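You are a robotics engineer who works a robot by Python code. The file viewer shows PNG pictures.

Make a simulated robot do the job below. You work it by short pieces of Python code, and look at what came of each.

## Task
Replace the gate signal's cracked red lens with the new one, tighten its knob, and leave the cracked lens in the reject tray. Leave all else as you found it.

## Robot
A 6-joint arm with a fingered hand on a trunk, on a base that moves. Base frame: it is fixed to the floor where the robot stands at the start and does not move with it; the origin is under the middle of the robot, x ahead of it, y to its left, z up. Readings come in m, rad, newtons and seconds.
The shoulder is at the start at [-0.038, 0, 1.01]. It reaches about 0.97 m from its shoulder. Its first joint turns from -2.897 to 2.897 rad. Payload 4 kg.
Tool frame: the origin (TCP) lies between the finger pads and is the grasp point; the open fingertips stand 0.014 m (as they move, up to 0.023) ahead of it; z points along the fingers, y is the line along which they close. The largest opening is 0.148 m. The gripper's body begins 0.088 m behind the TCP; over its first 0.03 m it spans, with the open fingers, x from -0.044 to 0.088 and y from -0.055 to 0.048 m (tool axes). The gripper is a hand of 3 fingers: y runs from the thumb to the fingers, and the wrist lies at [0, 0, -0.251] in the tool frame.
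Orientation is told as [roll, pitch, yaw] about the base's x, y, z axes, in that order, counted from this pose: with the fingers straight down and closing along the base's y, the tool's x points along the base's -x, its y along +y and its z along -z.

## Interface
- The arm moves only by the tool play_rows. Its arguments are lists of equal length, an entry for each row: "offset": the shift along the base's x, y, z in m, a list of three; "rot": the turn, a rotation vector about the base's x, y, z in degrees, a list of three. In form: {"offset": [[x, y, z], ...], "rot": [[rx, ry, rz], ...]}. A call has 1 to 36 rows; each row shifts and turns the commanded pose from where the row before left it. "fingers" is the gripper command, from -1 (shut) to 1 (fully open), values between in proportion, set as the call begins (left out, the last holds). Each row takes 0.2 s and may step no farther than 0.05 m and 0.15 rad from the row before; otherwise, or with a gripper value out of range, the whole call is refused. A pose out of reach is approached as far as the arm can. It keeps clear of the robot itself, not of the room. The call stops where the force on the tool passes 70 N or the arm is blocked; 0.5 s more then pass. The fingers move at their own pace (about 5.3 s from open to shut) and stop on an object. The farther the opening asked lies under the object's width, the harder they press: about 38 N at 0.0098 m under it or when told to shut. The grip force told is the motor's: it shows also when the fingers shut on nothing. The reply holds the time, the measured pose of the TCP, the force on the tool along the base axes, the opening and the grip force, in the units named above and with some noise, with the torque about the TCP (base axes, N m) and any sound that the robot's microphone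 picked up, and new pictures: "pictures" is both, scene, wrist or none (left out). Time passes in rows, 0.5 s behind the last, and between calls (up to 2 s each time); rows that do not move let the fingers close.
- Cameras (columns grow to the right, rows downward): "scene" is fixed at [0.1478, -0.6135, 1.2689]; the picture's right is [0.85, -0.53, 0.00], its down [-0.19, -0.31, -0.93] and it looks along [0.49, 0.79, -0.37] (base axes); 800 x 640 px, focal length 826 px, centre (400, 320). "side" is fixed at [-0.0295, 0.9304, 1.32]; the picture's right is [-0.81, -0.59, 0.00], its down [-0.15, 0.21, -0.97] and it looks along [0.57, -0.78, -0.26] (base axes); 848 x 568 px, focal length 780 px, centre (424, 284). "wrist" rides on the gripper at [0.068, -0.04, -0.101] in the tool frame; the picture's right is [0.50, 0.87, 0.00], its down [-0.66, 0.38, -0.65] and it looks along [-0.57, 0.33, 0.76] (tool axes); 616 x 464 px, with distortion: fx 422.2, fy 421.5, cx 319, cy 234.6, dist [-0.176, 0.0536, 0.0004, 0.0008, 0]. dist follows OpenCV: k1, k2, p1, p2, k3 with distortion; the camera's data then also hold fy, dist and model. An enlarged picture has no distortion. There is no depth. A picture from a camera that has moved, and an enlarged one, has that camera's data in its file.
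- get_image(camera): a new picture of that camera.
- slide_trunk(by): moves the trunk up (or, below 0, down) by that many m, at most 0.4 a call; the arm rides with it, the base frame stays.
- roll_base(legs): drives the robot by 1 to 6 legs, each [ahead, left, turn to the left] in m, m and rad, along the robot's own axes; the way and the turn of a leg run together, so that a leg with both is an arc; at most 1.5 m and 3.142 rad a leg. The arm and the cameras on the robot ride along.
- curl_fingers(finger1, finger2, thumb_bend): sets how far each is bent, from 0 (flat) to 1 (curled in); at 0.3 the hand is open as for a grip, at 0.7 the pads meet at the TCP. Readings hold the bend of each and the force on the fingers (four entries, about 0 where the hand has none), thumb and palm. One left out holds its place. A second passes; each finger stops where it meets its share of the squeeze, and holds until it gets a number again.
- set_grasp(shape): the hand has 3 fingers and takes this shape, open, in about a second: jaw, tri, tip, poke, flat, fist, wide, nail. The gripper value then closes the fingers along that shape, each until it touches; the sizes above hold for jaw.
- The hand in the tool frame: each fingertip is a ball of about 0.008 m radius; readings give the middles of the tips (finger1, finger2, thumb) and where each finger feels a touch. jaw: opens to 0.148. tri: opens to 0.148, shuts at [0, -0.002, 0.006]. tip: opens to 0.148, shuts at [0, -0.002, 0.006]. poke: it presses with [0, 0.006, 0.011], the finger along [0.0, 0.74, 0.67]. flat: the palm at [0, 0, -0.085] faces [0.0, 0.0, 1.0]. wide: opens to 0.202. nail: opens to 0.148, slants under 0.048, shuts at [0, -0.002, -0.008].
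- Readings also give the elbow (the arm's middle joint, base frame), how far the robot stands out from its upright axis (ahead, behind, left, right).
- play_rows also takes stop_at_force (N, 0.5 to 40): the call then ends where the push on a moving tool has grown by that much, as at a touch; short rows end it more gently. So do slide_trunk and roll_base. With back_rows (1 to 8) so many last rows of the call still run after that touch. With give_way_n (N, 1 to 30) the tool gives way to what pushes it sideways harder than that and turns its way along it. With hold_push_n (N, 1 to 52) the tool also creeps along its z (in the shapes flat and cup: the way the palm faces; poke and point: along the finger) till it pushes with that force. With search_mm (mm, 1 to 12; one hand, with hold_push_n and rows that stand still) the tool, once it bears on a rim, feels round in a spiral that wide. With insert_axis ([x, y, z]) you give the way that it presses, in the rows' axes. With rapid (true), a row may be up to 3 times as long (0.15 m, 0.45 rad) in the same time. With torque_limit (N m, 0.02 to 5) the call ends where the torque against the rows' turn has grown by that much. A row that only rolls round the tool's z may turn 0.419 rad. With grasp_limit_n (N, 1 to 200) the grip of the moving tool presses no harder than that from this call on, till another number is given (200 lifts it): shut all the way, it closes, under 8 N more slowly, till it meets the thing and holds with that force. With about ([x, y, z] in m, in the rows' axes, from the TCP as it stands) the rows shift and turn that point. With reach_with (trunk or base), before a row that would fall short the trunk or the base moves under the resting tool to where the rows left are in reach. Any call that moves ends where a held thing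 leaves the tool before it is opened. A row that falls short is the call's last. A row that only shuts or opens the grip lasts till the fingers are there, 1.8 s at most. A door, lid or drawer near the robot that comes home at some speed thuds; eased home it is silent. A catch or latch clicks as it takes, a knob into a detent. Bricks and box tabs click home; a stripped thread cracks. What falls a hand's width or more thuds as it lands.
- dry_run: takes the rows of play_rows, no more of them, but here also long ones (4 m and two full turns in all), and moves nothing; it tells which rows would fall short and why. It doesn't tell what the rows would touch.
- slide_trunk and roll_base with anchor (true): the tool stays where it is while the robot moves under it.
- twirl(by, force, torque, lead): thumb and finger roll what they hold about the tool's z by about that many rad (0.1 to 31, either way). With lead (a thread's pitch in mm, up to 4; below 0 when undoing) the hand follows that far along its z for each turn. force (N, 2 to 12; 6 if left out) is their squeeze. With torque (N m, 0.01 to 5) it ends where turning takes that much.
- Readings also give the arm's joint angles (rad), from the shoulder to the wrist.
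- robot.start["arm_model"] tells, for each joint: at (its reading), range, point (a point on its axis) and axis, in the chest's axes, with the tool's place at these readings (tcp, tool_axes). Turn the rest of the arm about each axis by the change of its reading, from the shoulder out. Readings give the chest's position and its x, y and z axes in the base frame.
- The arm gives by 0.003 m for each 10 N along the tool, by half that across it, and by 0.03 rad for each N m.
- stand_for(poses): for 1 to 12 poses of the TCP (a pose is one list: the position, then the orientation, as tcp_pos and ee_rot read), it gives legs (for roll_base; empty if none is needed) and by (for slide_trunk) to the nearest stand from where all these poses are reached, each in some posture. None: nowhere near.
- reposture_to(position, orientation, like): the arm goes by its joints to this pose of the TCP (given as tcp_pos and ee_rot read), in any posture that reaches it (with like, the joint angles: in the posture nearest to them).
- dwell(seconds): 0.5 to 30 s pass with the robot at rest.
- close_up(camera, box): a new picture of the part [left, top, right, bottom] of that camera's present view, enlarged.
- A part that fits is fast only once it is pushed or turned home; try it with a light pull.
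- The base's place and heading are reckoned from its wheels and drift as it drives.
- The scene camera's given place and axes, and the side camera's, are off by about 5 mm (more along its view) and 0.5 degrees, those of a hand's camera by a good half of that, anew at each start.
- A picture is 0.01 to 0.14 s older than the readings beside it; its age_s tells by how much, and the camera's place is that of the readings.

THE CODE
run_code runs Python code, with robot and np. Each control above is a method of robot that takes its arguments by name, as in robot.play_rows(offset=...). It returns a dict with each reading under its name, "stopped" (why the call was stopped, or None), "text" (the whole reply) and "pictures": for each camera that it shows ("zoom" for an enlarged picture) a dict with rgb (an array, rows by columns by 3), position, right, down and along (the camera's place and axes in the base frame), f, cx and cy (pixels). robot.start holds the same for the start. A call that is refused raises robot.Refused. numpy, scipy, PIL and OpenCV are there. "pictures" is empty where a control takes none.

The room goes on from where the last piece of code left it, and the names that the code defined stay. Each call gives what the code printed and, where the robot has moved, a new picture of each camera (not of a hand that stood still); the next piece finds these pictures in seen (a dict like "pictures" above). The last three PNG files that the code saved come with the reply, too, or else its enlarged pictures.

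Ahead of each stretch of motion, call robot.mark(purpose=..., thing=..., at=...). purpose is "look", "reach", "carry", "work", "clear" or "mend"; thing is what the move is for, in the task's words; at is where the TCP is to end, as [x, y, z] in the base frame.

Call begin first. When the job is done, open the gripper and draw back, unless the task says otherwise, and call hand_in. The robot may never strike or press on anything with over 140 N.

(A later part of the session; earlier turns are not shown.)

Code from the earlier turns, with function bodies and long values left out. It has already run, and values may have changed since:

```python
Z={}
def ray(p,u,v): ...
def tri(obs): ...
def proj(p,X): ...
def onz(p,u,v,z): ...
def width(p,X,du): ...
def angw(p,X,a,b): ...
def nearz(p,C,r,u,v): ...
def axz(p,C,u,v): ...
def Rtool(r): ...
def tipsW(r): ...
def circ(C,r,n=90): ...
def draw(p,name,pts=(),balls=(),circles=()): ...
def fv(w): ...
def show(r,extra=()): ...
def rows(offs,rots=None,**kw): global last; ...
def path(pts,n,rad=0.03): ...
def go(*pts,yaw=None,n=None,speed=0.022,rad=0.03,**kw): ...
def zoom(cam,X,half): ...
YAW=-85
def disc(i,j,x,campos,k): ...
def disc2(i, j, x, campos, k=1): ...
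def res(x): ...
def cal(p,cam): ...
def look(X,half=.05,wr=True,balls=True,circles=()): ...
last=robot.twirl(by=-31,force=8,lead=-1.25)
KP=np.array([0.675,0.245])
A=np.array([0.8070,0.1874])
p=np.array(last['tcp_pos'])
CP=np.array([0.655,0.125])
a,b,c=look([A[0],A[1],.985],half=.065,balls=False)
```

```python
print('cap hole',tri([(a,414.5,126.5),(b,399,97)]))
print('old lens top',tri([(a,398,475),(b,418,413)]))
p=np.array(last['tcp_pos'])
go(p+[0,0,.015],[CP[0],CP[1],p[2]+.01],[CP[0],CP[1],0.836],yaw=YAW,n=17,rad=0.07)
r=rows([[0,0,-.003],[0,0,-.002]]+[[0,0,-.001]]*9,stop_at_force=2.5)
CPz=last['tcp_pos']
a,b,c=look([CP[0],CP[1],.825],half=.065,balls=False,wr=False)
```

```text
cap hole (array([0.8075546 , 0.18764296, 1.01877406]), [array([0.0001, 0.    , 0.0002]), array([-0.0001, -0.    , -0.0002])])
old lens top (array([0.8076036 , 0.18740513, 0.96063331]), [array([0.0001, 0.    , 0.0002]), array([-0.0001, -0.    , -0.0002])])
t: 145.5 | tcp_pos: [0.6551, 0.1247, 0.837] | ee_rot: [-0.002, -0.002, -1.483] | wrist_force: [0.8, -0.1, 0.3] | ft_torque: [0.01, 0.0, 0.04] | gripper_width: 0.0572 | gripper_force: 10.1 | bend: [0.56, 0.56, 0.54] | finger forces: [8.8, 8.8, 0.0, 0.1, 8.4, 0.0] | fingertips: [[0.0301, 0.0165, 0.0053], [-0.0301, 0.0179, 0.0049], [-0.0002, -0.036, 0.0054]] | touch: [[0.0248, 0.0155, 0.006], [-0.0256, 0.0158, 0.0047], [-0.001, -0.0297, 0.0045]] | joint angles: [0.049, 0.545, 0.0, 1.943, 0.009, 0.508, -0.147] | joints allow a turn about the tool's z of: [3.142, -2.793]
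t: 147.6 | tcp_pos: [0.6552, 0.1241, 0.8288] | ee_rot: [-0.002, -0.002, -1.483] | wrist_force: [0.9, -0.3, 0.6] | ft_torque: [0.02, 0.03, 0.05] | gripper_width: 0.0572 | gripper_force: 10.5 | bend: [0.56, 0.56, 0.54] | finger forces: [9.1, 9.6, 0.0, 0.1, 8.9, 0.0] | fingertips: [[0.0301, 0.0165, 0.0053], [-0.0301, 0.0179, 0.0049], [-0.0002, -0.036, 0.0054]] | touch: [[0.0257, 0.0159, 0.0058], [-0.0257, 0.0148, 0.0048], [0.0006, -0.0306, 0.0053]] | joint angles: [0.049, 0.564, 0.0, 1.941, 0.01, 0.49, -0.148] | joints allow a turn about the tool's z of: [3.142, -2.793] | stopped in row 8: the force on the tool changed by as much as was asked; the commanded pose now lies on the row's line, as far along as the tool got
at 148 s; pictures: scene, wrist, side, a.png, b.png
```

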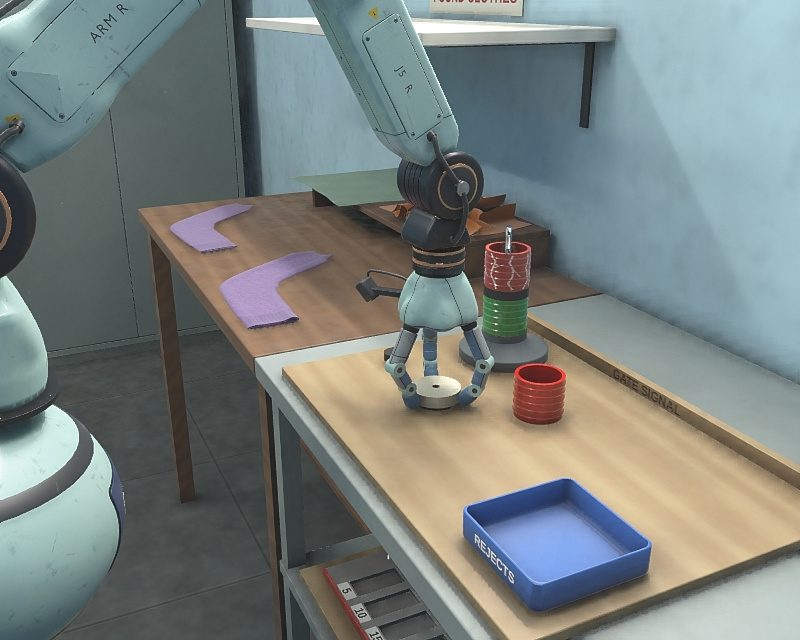

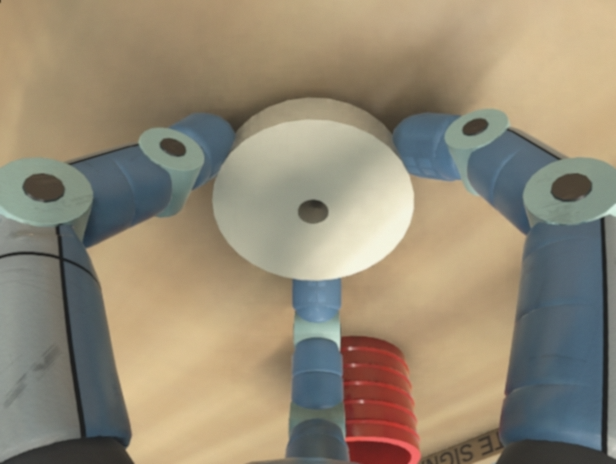

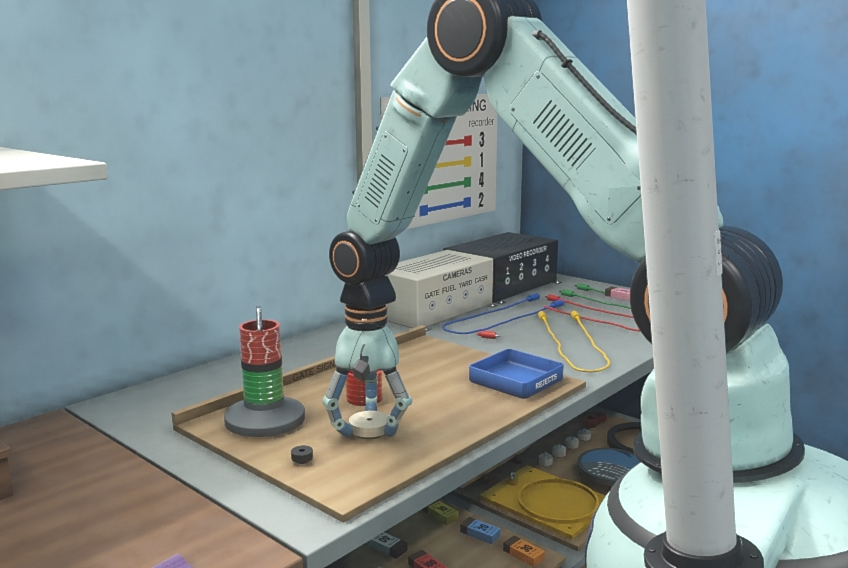

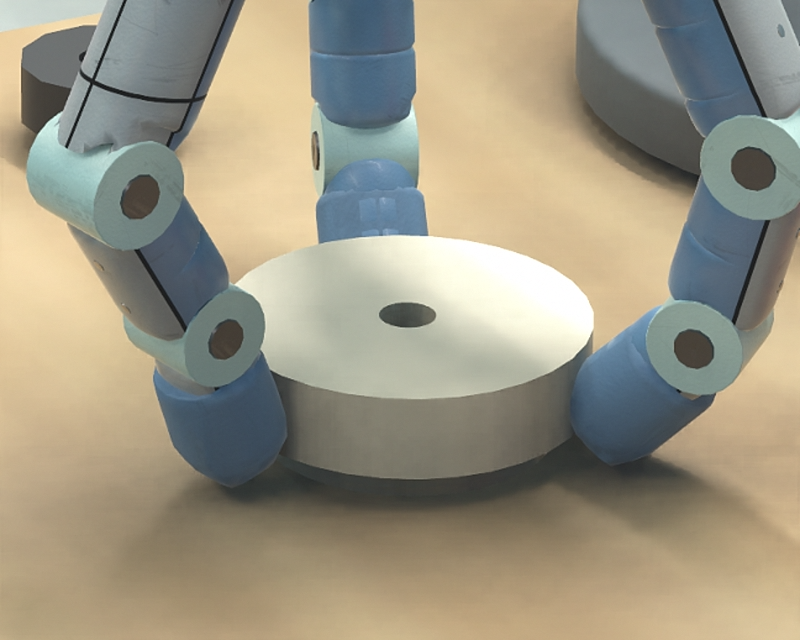

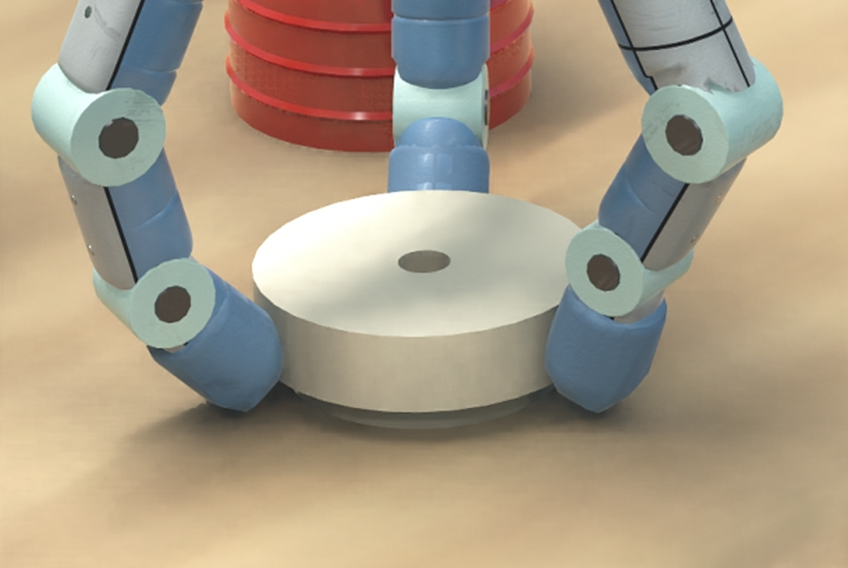

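```python
print('cap park',tri([(a,407.5,314.5),(b,424,261)]))
robot.mark(purpose='clear',thing='cap of the gate signal',at=[CP[0],CP[1],0.87])
rows([[0,0,0]],fingers=fv(0.072))
robot.mark(purpose='reach',thing='cracked red lens',at=[0.8076,0.1876,0.953])
p=np.array(last['tcp_pos'])
go([p[0],p[1],1.035],[0.8076,0.1876,1.035],[0.8076,0.1876,0.953],yaw=YAW,n=23,rad=0.05,fingers=fv(0.078))
a,b,c=look([A[0],A[1],.95],half=.065)
```

```text
cap park (array([0.65366646, 0.12282201, 0.82871768]), [array([0., 0., 0.]), array([-0., -0., -0.])])
t: 148.5 | tcp_pos: [0.6552, 0.1242, 0.8286] | ee_rot: [-0.002, -0.002, -1.483] | wrist_force: [-0.5, -0.5, -0.4] | mean force: [0.24, -0.1, 0.57] | ft_torque: [0.0, 0.0, 0.0] | gripper_width: 0.0724 | gripper_force: 0.0 | bend: [0.51, 0.51, 0.5] | finger forces: [0.0, 0.0, 0.0, 0.0, 0.0, 0.0] | fingertips: [[0.0383, 0.0221, 0.0045], [-0.0371, 0.0223, 0.0048], [0.0003, -0.0436, 0.0042]] | joint angles: [0.049, 0.564, 0.0, 1.941, 0.009, 0.49, -0.147] | joints allow a turn about the tool's z of: [3.142, -2.793]
t: 153.4 | tcp_pos: [0.8064, 0.1872, 0.9527] | ee_rot: [-0.004, -0.002, -1.483] | wrist_force: [-0.1, 0.1, -0.2] | ft_torque: [-0.03, 0.0, -0.03] | gripper_width: 0.0774 | gripper_force: 0.0 | bend: [0.49, 0.49, 0.49] | finger forces: [0.0, 0.0, 0.0, 0.1, 0.0, 0.1] | fingertips: [[0.0409, 0.0234, 0.0052], [-0.0395, 0.0241, 0.0048], [0.0003, -0.0456, 0.005]] | joint angles: [-0.068, 0.675, 0.0, 1.244, -0.014, 1.075, -0.016] | joints allow a turn about the tool's z of: [2.967, -2.967]
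at 153 s; pictures: scene, wrist, side, a.png, b.png, c.png
```

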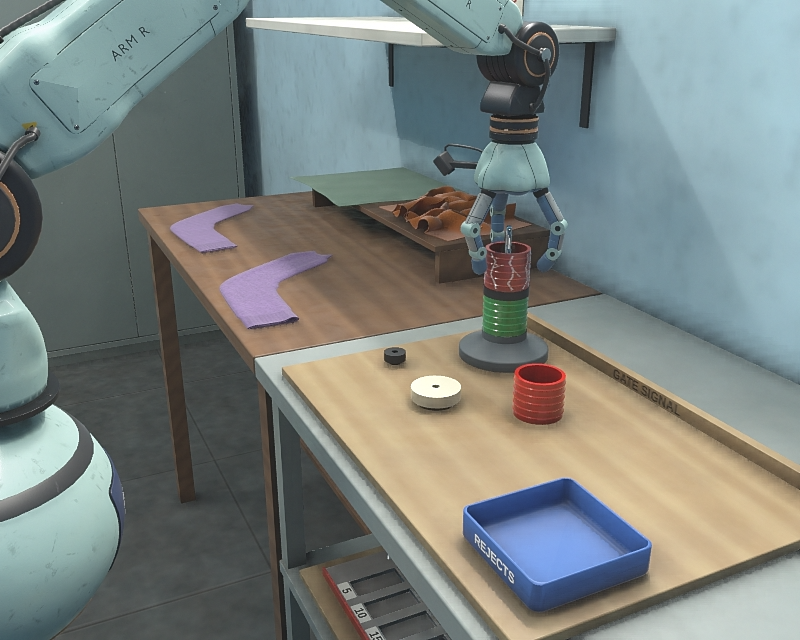

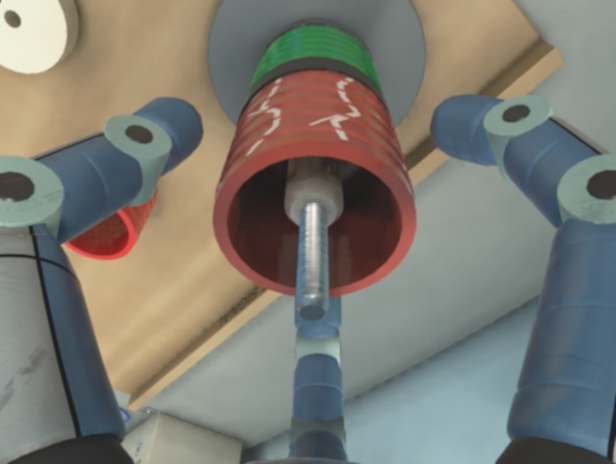

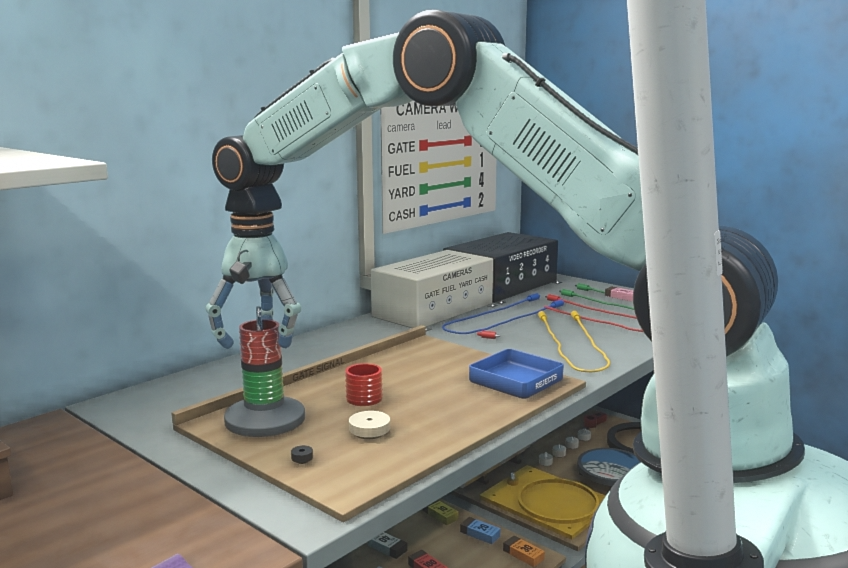

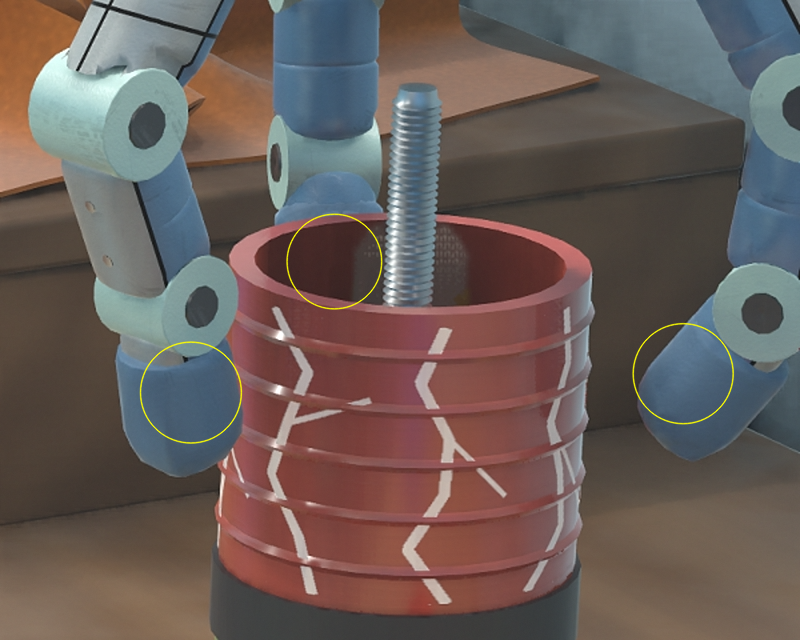

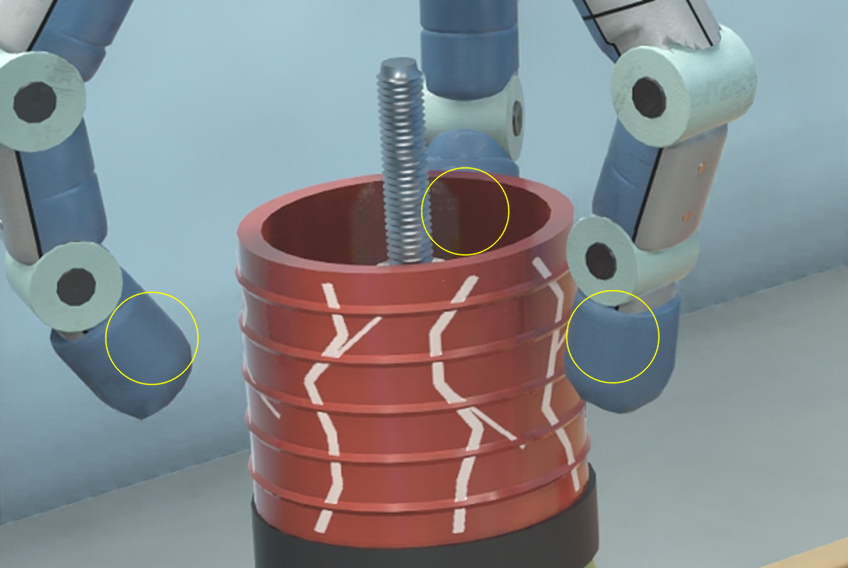

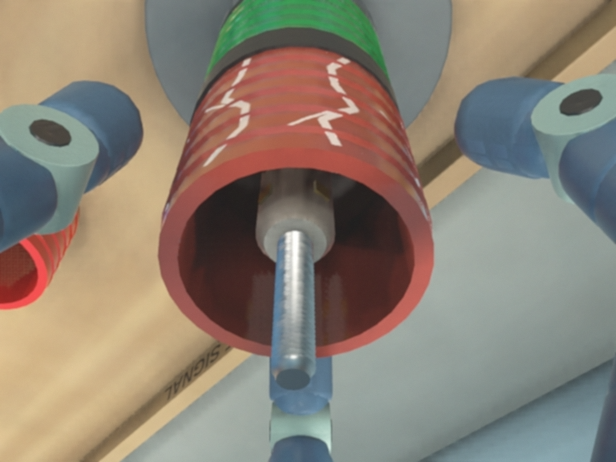

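```python
rows([[0,0,0]],fingers=fv(0.052))
Lold=last
TR=np.array([0.5765,-0.1735])
robot.mark(purpose='carry',thing='cracked red lens',at=[TR[0],TR[1],0.854])
if last['gripper_force']>5:
    r=rows([[0,0,.002],[0,0,.004],[0,0,.005],[0,0,.005]],stop_at_force=6)
a,b,c=look([A[0],A[1],.935],half=.065,balls=False)
```

```text
t: 154.5 | tcp_pos: [0.8065, 0.1871, 0.9527] | ee_rot: [-0.002, -0.002, -1.483] | wrist_force: [-0.5, 0.5, 0.2] | mean force: [0.13, 0.02, -0.17] | ft_torque: [-0.01, 0.0, -0.02] | gripper_width: 0.0543 | gripper_force: 11.8 | bend: [0.56, 0.56, 0.55] | finger forces: [13.0, 12.9, 0.0, 0.1, 13.0, 0.1] | fingertips: [[0.0286, 0.0172, 0.0051], [-0.0306, 0.0168, 0.0053], [-0.0004, -0.0335, 0.0048]] | touch: [[0.0245, 0.0151, 0.0055], [-0.0249, 0.0148, 0.0053], [0.0, -0.0282, 0.0052]] | joint angles: [-0.068, 0.675, 0.0, 1.244, -0.014, 1.075, -0.016] | joints allow a turn about the tool's z of: [2.967, -2.967]
t: 155.8 | tcp_pos: [0.8067, 0.1876, 0.9684] | ee_rot: [-0.002, -0.002, -1.483] | wrist_force: [0.1, 0.1, -0.9] | ft_torque: [-0.01, 0.02, 0.01] | gripper_width: 0.0542 | gripper_force: 7.8 | bend: [0.56, 0.56, 0.56] | finger forces: [6.5, 6.9, 0.0, 0.1, 6.3, 0.0] | fingertips: [[0.0298, 0.0167, 0.005], [-0.0306, 0.0168, 0.0053], [-0.0004, -0.0338, 0.0056]] | touch: [[0.0258, 0.0148, 0.005], [-0.0254, 0.0154, 0.0053], [0.0002, -0.028, 0.0059]] | joint angles: [-0.068, 0.658, 0.0, 1.229, -0.014, 1.11, -0.016] | joints allow a turn about the tool's z of: [2.967, -2.967]
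at 156 s; pictures: scene, wrist, side, a.png, b.png, c.png
```

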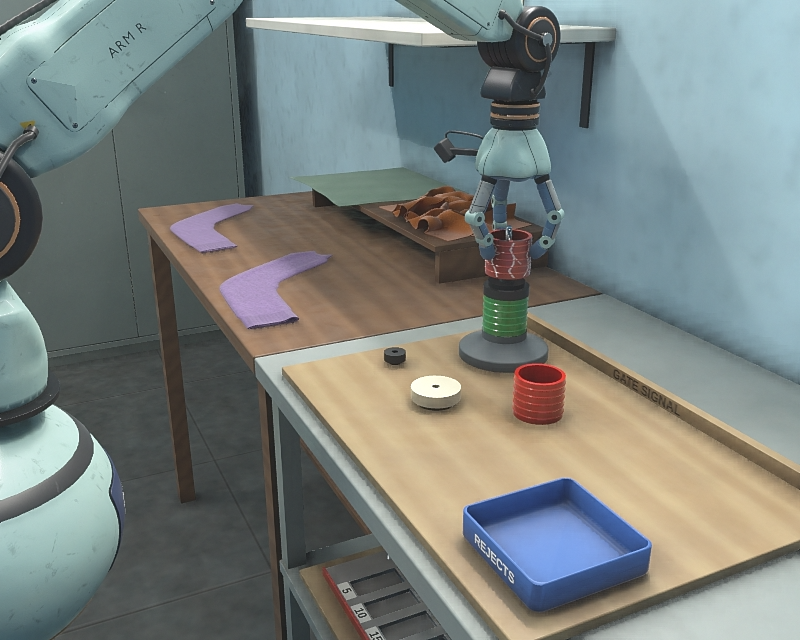

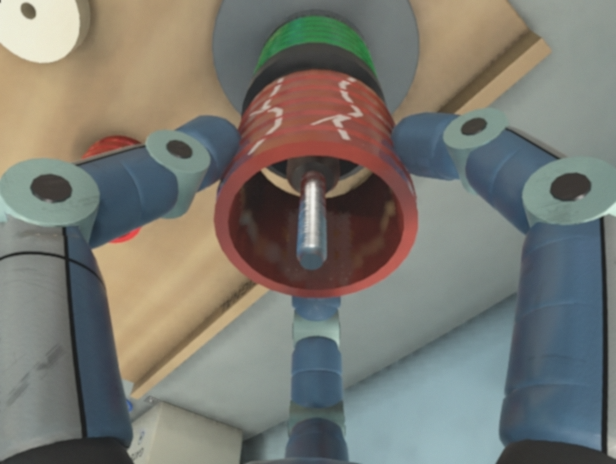

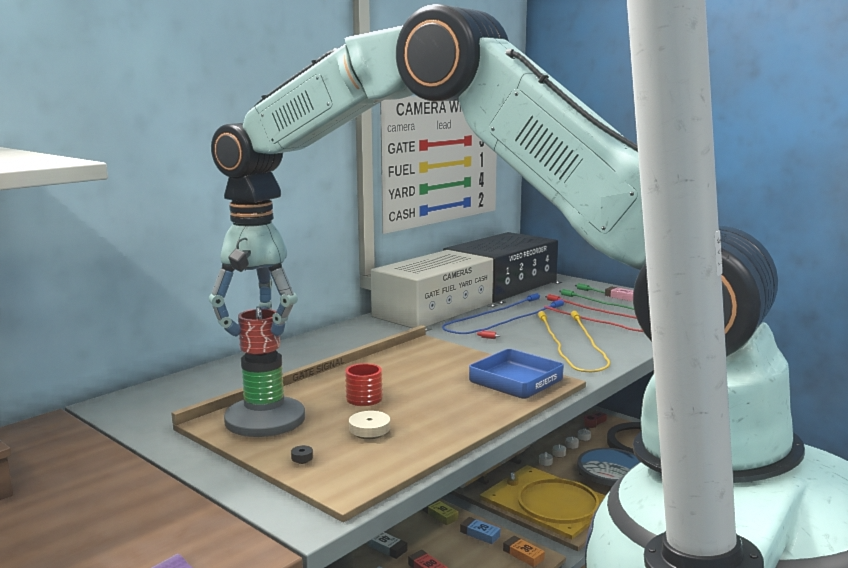

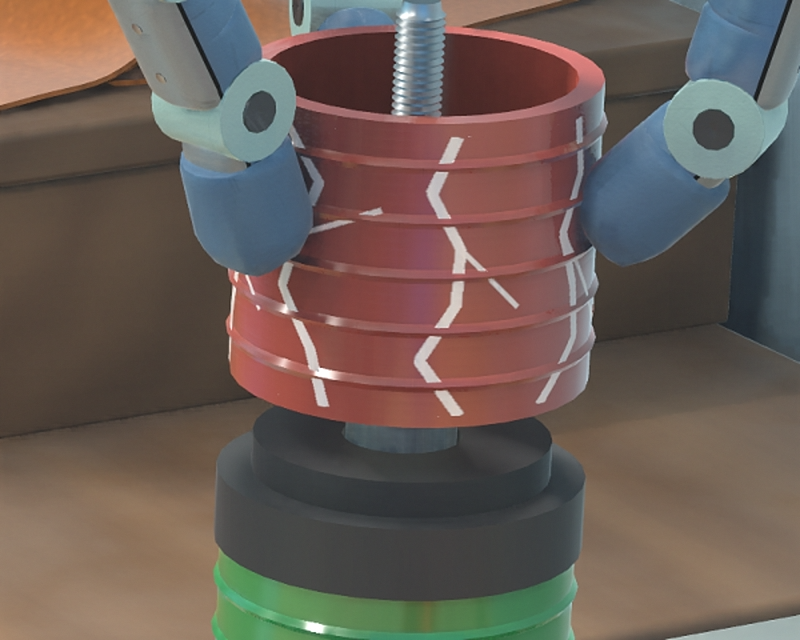

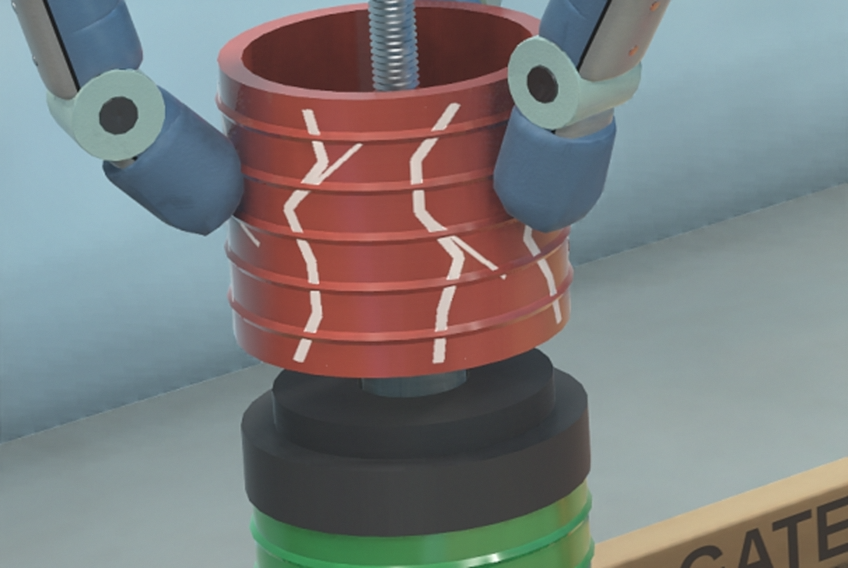

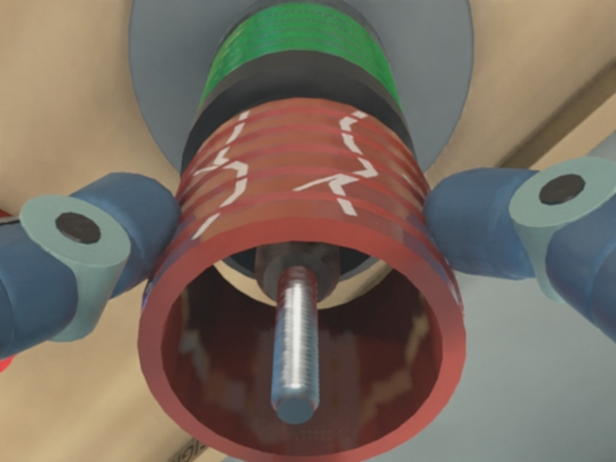

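```python
Z['s_oldup'],Z['d_oldup']=a,b
p=np.array(last['tcp_pos'])
go([p[0],p[1],1.075],[TR[0],TR[1],0.96],[TR[0],TR[1],0.864],yaw=YAW,n=27,rad=0.03)
r=rows([[0,0,-.003],[0,0,-.002]]+[[0,0,-.0012]]*10,stop_at_force=2.5)
a,b,c=look([TR[0],TR[1],.84],half=.1,balls=False,wr=False)
```

```text
t: 161.6 | tcp_pos: [0.5757, -0.1732, 0.8627] | ee_rot: [0.002, 0.002, -1.489] | wrist_force: [-0.2, 0.1, -0.5] | ft_torque: [-0.01, -0.04, 0.02] | gripper_width: 0.0545 | gripper_force: 9.7 | bend: [0.56, 0.56, 0.55] | finger forces: [7.6, 7.5, 0.0, 0.0, 7.4, 0.1] | fingertips: [[0.0298, 0.0167, 0.005], [-0.0299, 0.0182, 0.0048], [-0.0005, -0.0328, 0.0047]] | touch: [[0.025, 0.0152, 0.0054], [-0.0253, 0.0151, 0.0053], [0.0002, -0.0281, 0.0045]] | joint angles: [0.696, 0.585, 0.0, 1.806, 0.162, 0.644, -0.902] | joints allow a turn about the tool's z of: [3.84, -2.094]
t: 164.0 | tcp_pos: [0.5779, -0.1742, 0.8547] | ee_rot: [0.002, 0.002, -1.489] | wrist_force: [-0.2, -0.3, 1.4] | ft_torque: [0.03, 0.01, 0.01] | gripper_width: 0.0545 | gripper_force: 10.2 | bend: [0.56, 0.56, 0.55] | finger forces: [7.6, 8.0, 0.0, 0.1, 7.6, 0.0] | fingertips: [[0.0298, 0.0167, 0.005], [-0.0299, 0.0165, 0.0058], [-0.0005, -0.0328, 0.0047]] | touch: [[0.0246, 0.0145, 0.0052], [-0.0241, 0.0155, 0.0051], [0.0001, -0.0286, 0.0055]] | joint angles: [0.693, 0.606, 0.0, 1.805, 0.166, 0.623, -0.904] | joints allow a turn about the tool's z of: [3.84, -2.094] | stopped in row 9: the force on the tool changed by as much as was asked; the commanded pose now lies on the row's line, as far along as the tool got
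at 164 s; pictures: scene, wrist, side, a.png, b.png
```

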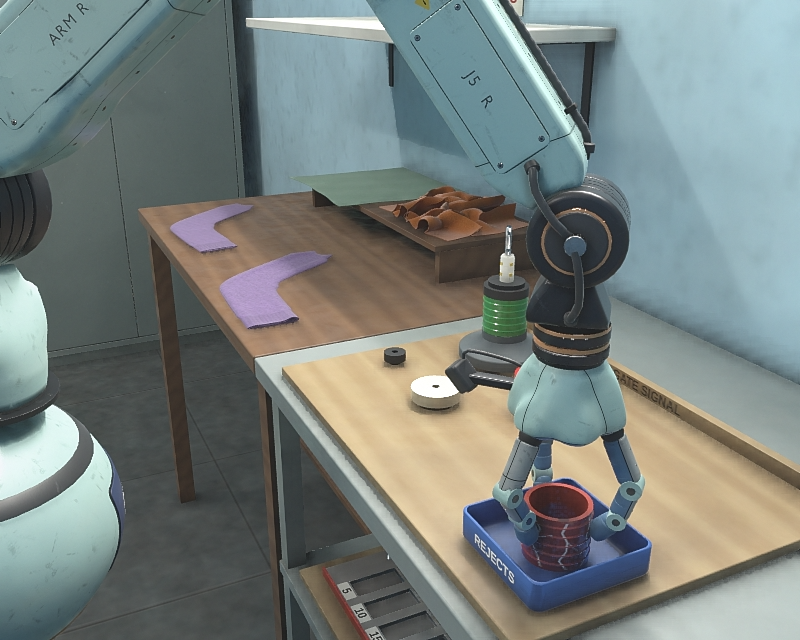

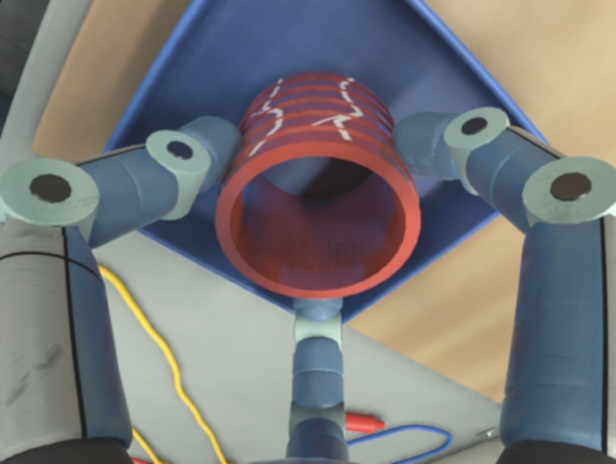

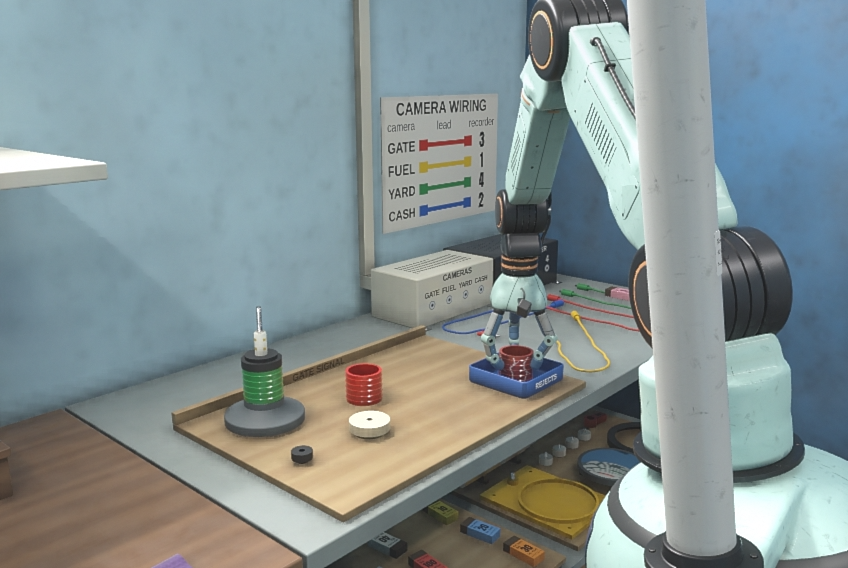

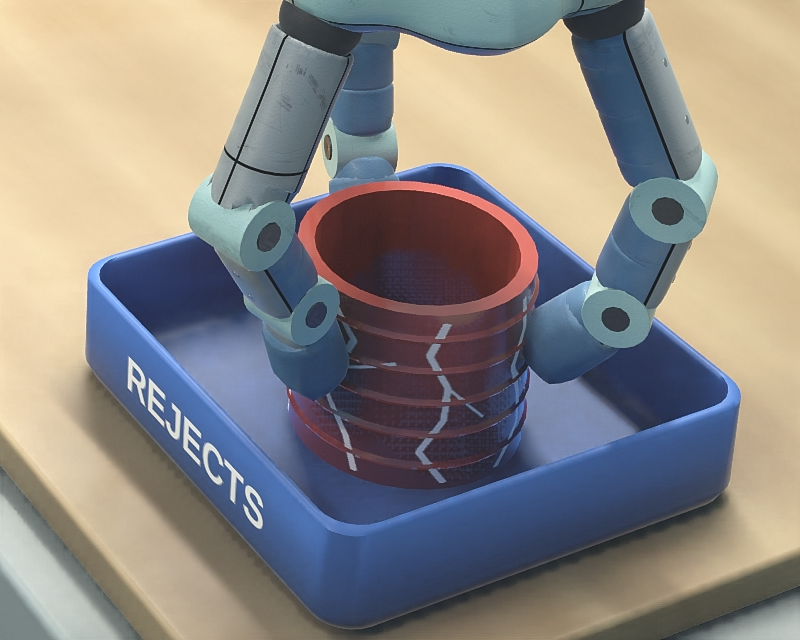

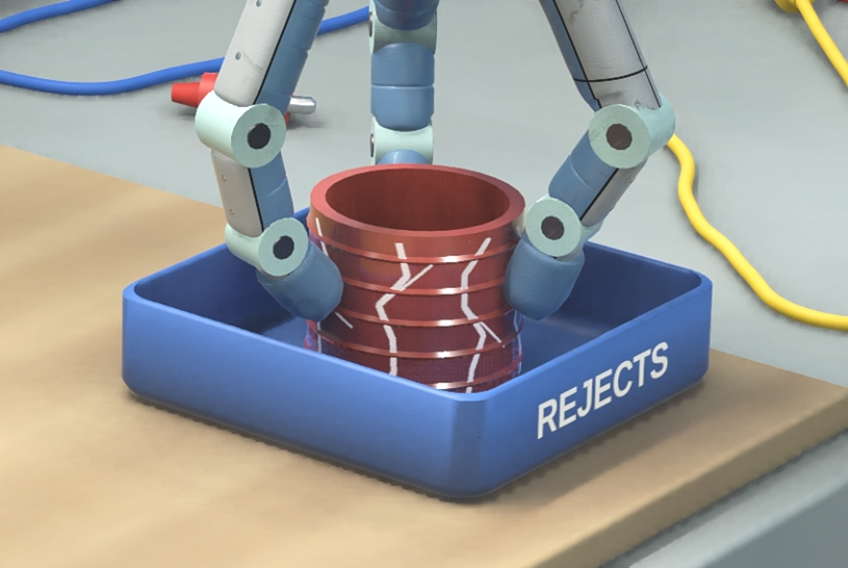

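```python
robot.mark(purpose='clear',thing='cracked red lens',at=[TR[0],TR[1],0.90])
rows([[0,0,0]],fingers=fv(0.070))
NP=np.array([0.7393,0.0355])
robot.mark(purpose='reach',thing='new red lens',at=[NP[0],NP[1],0.851])
last['tcp_pos']=[0.5772,-0.1739,0.8545]
p=np.array(last['tcp_pos'])
go([p[0],p[1],0.915],[NP[0],NP[1],0.915],[NP[0],NP[1],0.851],yaw=YAW,n=19,rad=0.035,fingers=fv(0.078))
a,b,c=look([NP[0],NP[1],.845],half=.065)
```

```text
t: 165.0 | tcp_pos: [0.5779, -0.1742, 0.8544] | ee_rot: [0.002, 0.002, -1.489] | wrist_force: [0.2, 0.1, -0.5] | mean force: [0.31, 0.11, 0.42] | ft_torque: [-0.02, 0.0, 0.04] | gripper_width: 0.0707 | gripper_force: 0.0 | bend: [0.51, 0.52, 0.51] | finger forces: [0.0, 0.1, 0.0, 0.1, 0.1, 0.1] | fingertips: [[0.0369, 0.021, 0.0053], [-0.0366, 0.0226, 0.0046], [0.0, -0.0434, 0.0058]] | joint angles: [0.693, 0.606, 0.0, 1.805, 0.166, 0.623, -0.906] | joints allow a turn about the tool's z of: [3.84, -2.094]
t: 169.1 | tcp_pos: [0.738, 0.0347, 0.8484] | ee_rot: [0.002, -0.001, -1.482] | wrist_force: [-0.4, -0.2, 0.0] | ft_torque: [-0.01, -0.02, 0.02] | gripper_width: 0.0775 | gripper_force: 0.0 | bend: [0.49, 0.49, 0.49] | finger forces: [0.0, 0.0, 0.0, 0.1, 0.0, 0.1] | fingertips: [[0.0408, 0.0236, 0.0061], [-0.0403, 0.024, 0.0055], [-0.0002, -0.0463, 0.0049]] | joint angles: [0.202, 0.689, 0.0, 1.569, 0.045, 0.737, -0.325] | joints allow a turn about the tool's z of: [3.316, -2.618]
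at 169 s; pictures: scene, wrist, side, a.png, b.png, c.png
```

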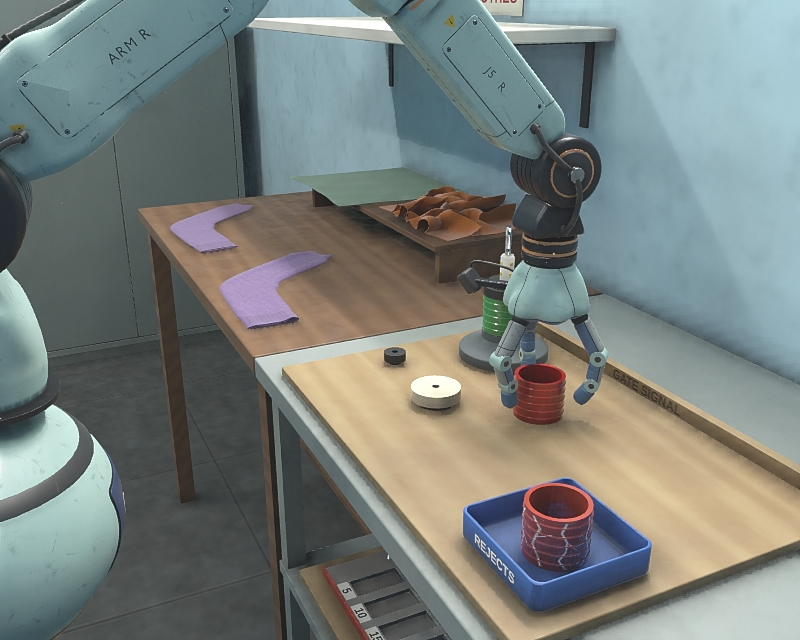

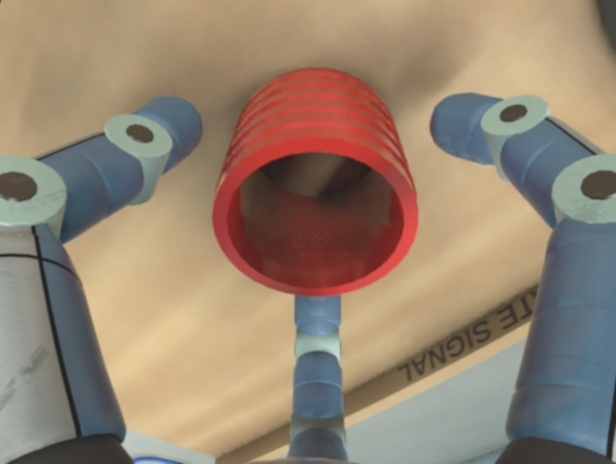

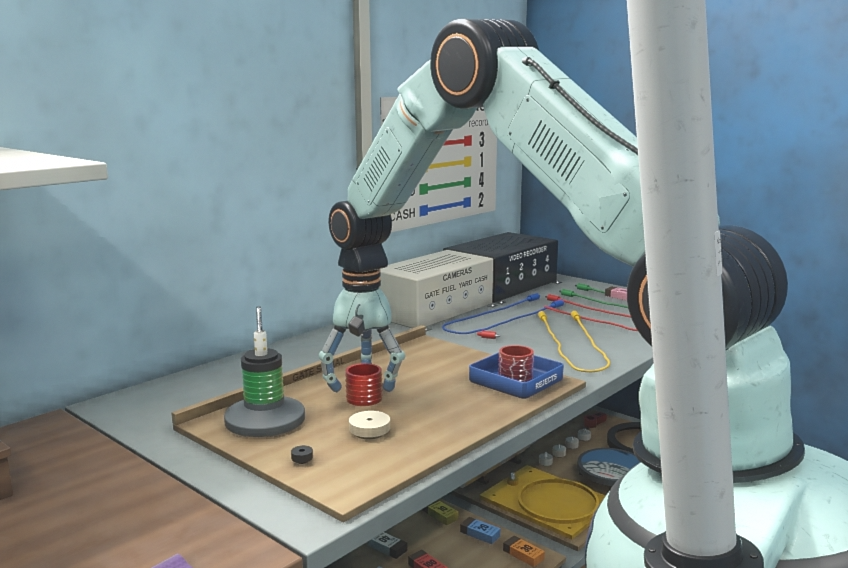

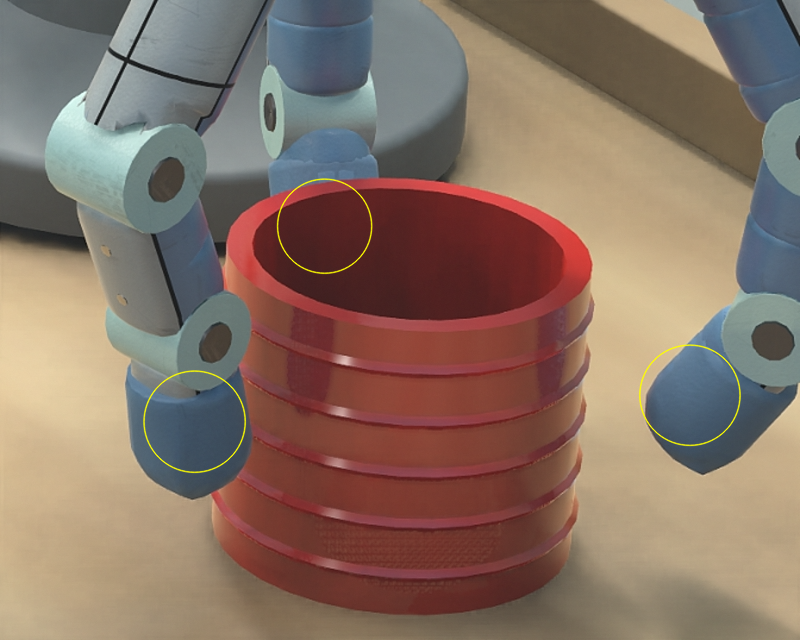

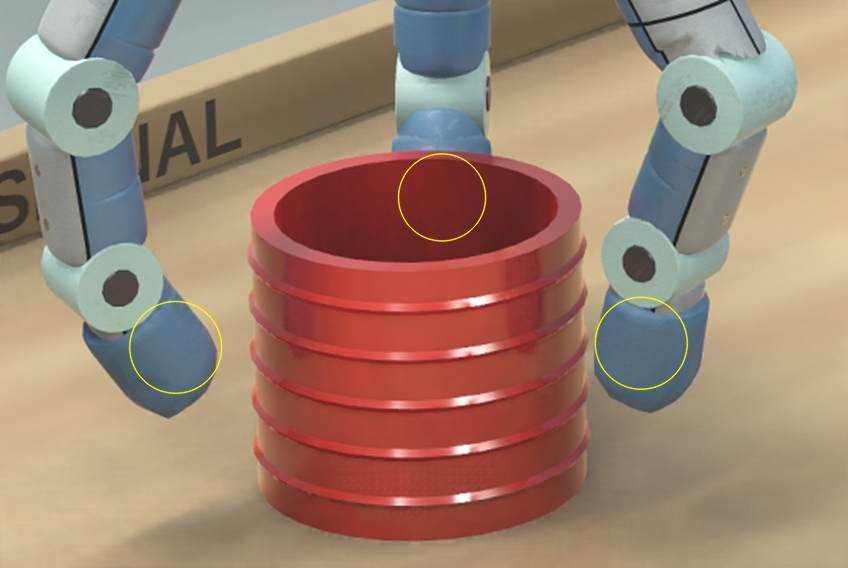

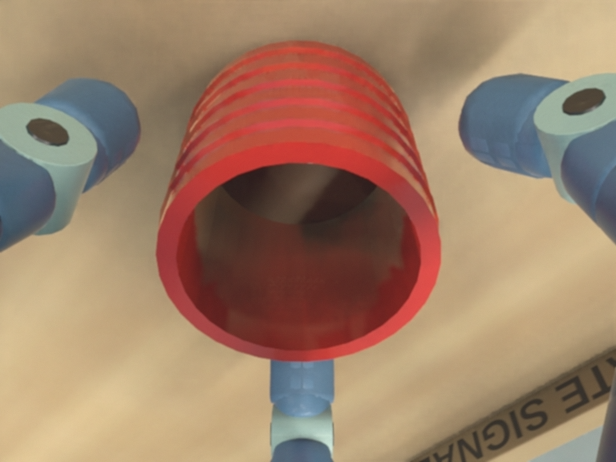

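```python
rows([[0,0,0]],fingers=fv(0.051))
if last['gripper_force']>5:
    robot.mark(purpose='carry',thing='new red lens',at=[0.8070,0.1874,0.951])
    p=np.array(last['tcp_pos'])
    go([p[0]+.004,p[1]+.01,1.065],[0.8068,0.1873,1.065],[0.8068,0.1873,0.965],yaw=YAW,n=27,rad=0.03)
    a,b,c=look([A[0],A[1],.935],half=.065,balls=False)
```

```text
t: 170.4 | tcp_pos: [0.7381, 0.0346, 0.8487] | ee_rot: [0.002, -0.001, -1.482] | wrist_force: [0.1, -0.4, 0.3] | mean force: [0.23, 0.05, 0.12] | ft_torque: [0.03, -0.02, 0.0] | gripper_width: 0.0533 | gripper_force: 7.0 | bend: [0.55, 0.56, 0.55] | finger forces: [7.0, 6.6, 0.0, 0.0, 6.7, 0.1] | fingertips: [[0.0306, 0.0169, 0.0062], [-0.0296, 0.0172, 0.0057], [0.0001, -0.0341, 0.0061]] | touch: [[0.027, 0.0134, 0.0065], [-0.0234, 0.0136, 0.0057], [0.0008, -0.0293, 0.0059]] | joint angles: [0.202, 0.689, 0.0, 1.571, 0.045, 0.735, -0.325] | joints allow a turn about the tool's z of: [3.316, -2.618]
t: 176.2 | tcp_pos: [0.8085, 0.1888, 0.966] | ee_rot: [0.001, -0.002, -1.482] | wrist_force: [0.3, 0.4, -0.1] | ft_torque: [-0.01, 0.0, -0.01] | gripper_width: 0.0534 | gripper_force: 8.8 | bend: [0.56, 0.56, 0.55] | finger forces: [8.1, 6.6, 0.0, 0.0, 8.0, 0.0] | fingertips: [[0.0306, 0.0169, 0.0062], [-0.0296, 0.0172, 0.0057], [0.0001, -0.0341, 0.0061]] | touch: [[0.0257, 0.0139, 0.0064], [-0.0241, 0.0141, 0.0063], [0.0011, -0.0294, 0.006]] | joint angles: [-0.068, 0.66, 0.0, 1.232, -0.014, 1.103, -0.016] | joints allow a turn about the tool's z of: [2.967, -2.967]
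at 176 s; pictures: scene, wrist, side, a.png, b.png, c.png
```

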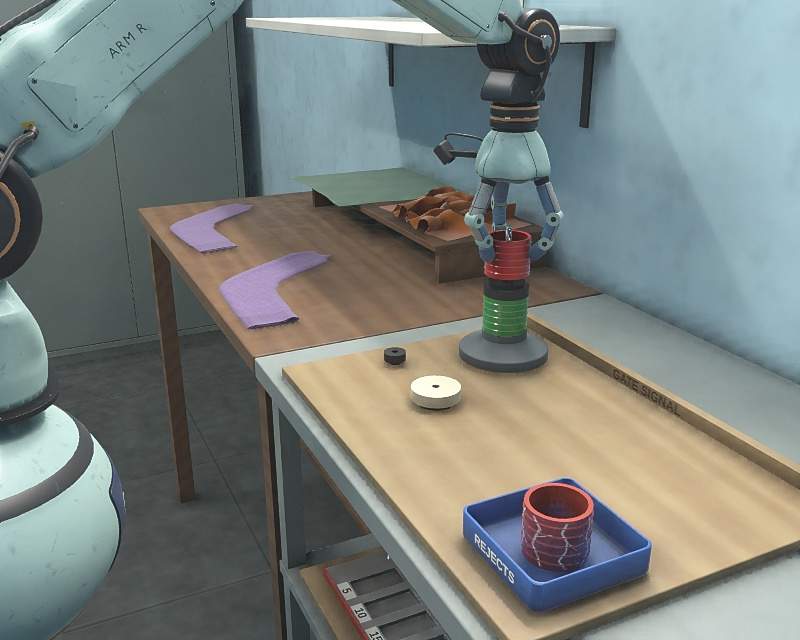

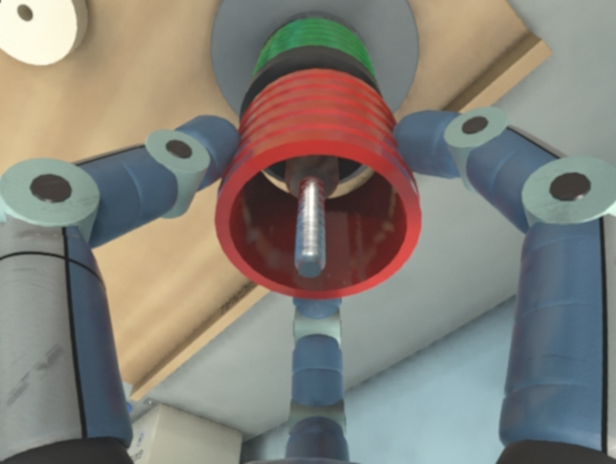

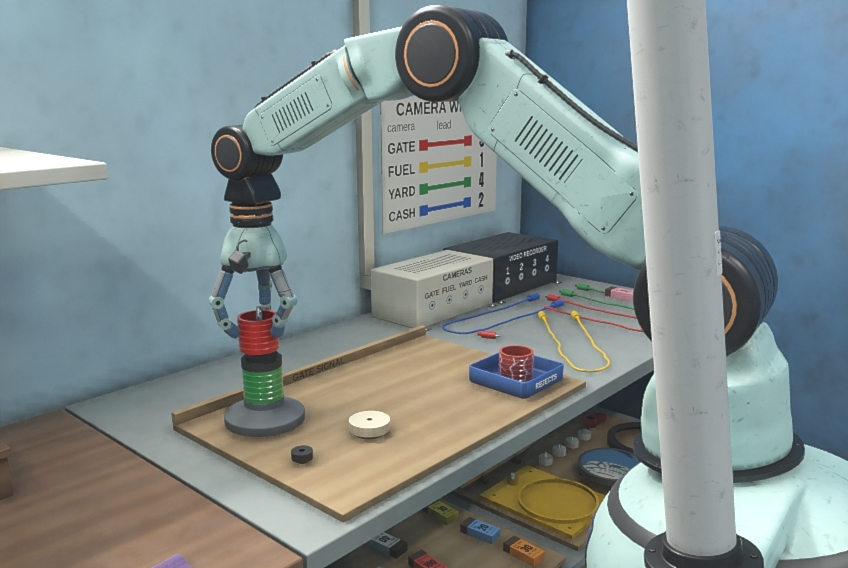

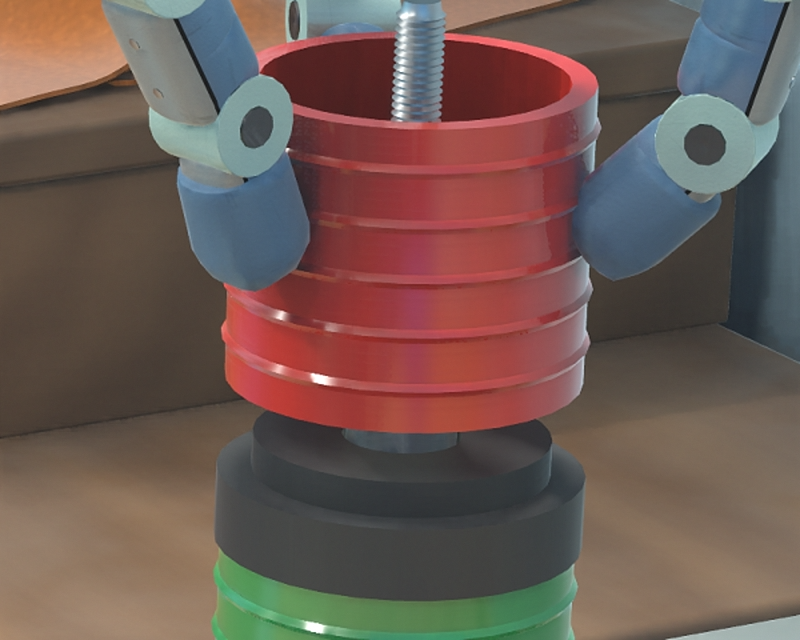

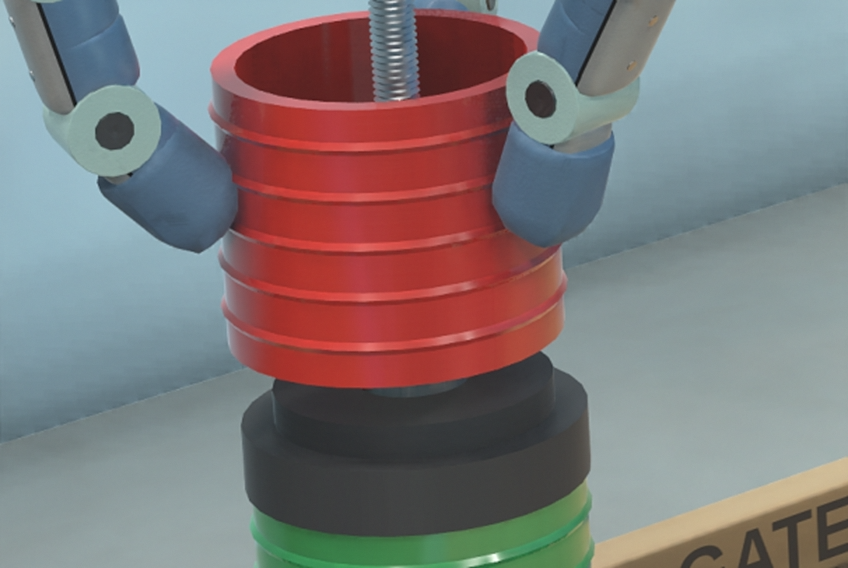

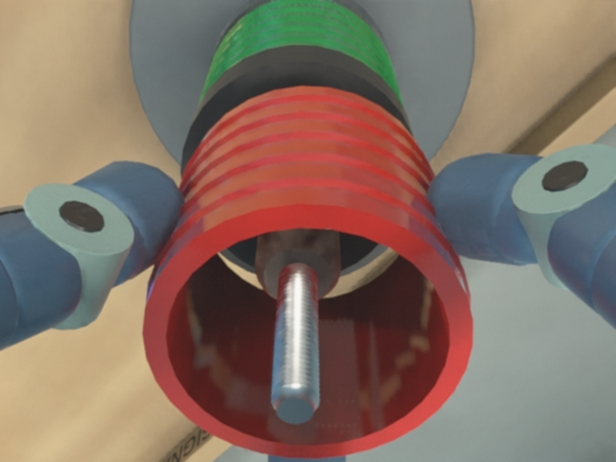

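```python
lb,_=tri([(a,(225+584)/2,378),(b,(228+564)/2,330)])
lt,_=tri([(a,(236+599)/2,80),(b,(211+550)/2,59)])
sp,_=tri([(a,(253+552)/2,437),(b,(273+553)/2,382)])
rg,_=tri([(a,(216+586)/2,463),(b,(242+589)/2,415)])
ob,_=tri([(a,(230+589)/2,373),(b,(234+569)/2,320)])
print(lb,lt,sp,rg,ob,sep='\n')
```

```text
[0.80898365 0.18889665 0.92572163]
[0.80870028 0.18914667 0.97614102]
[0.80755167 0.18705635 0.91601127]
[0.80742538 0.18735783 0.91067072]
[0.80889993 0.18752567 0.92710108]
at 176 s; pictures: none, as the robot has not moved
```

```python
r=rows([[-.0010,-.0011,-.002],[-.0005,-.0005,-.002],[0,0,-.002]]+[[0,0,-.0012]]*11,stop_at_force=4)
a,b,c=look([A[0],A[1],.935],half=.065,balls=False)
```

```text
t: 179.5 | tcp_pos: [0.8062, 0.1864, 0.9508] | ee_rot: [-0.002, 0.0, -1.482] | wrist_force: [0.4, 0.0, 0.9] | ft_torque: [0.01, 0.02, -0.01] | gripper_width: 0.0538 | gripper_force: 9.3 | bend: [0.56, 0.56, 0.55] | finger forces: [8.2, 6.8, 0.1, 0.0, 8.8, 0.0] | fingertips: [[0.0306, 0.0169, 0.0062], [-0.0296, 0.0172, 0.0057], [0.0002, -0.0342, 0.005]] | touch: [[0.0262, 0.014, 0.0061], [-0.0254, 0.0144, 0.0053], [0.0005, -0.0295, 0.005]] | joint angles: [-0.066, 0.674, 0.0, 1.253, -0.014, 1.068, -0.019] | joints allow a turn about the tool's z of: [2.967, -2.967] | stopped in row 14: the force on the tool changed by as much as was asked; the commanded pose now lies on the row's line, as far along as the tool got
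at 180 s; pictures: scene, wrist, side, a.png, b.png, c.png
```

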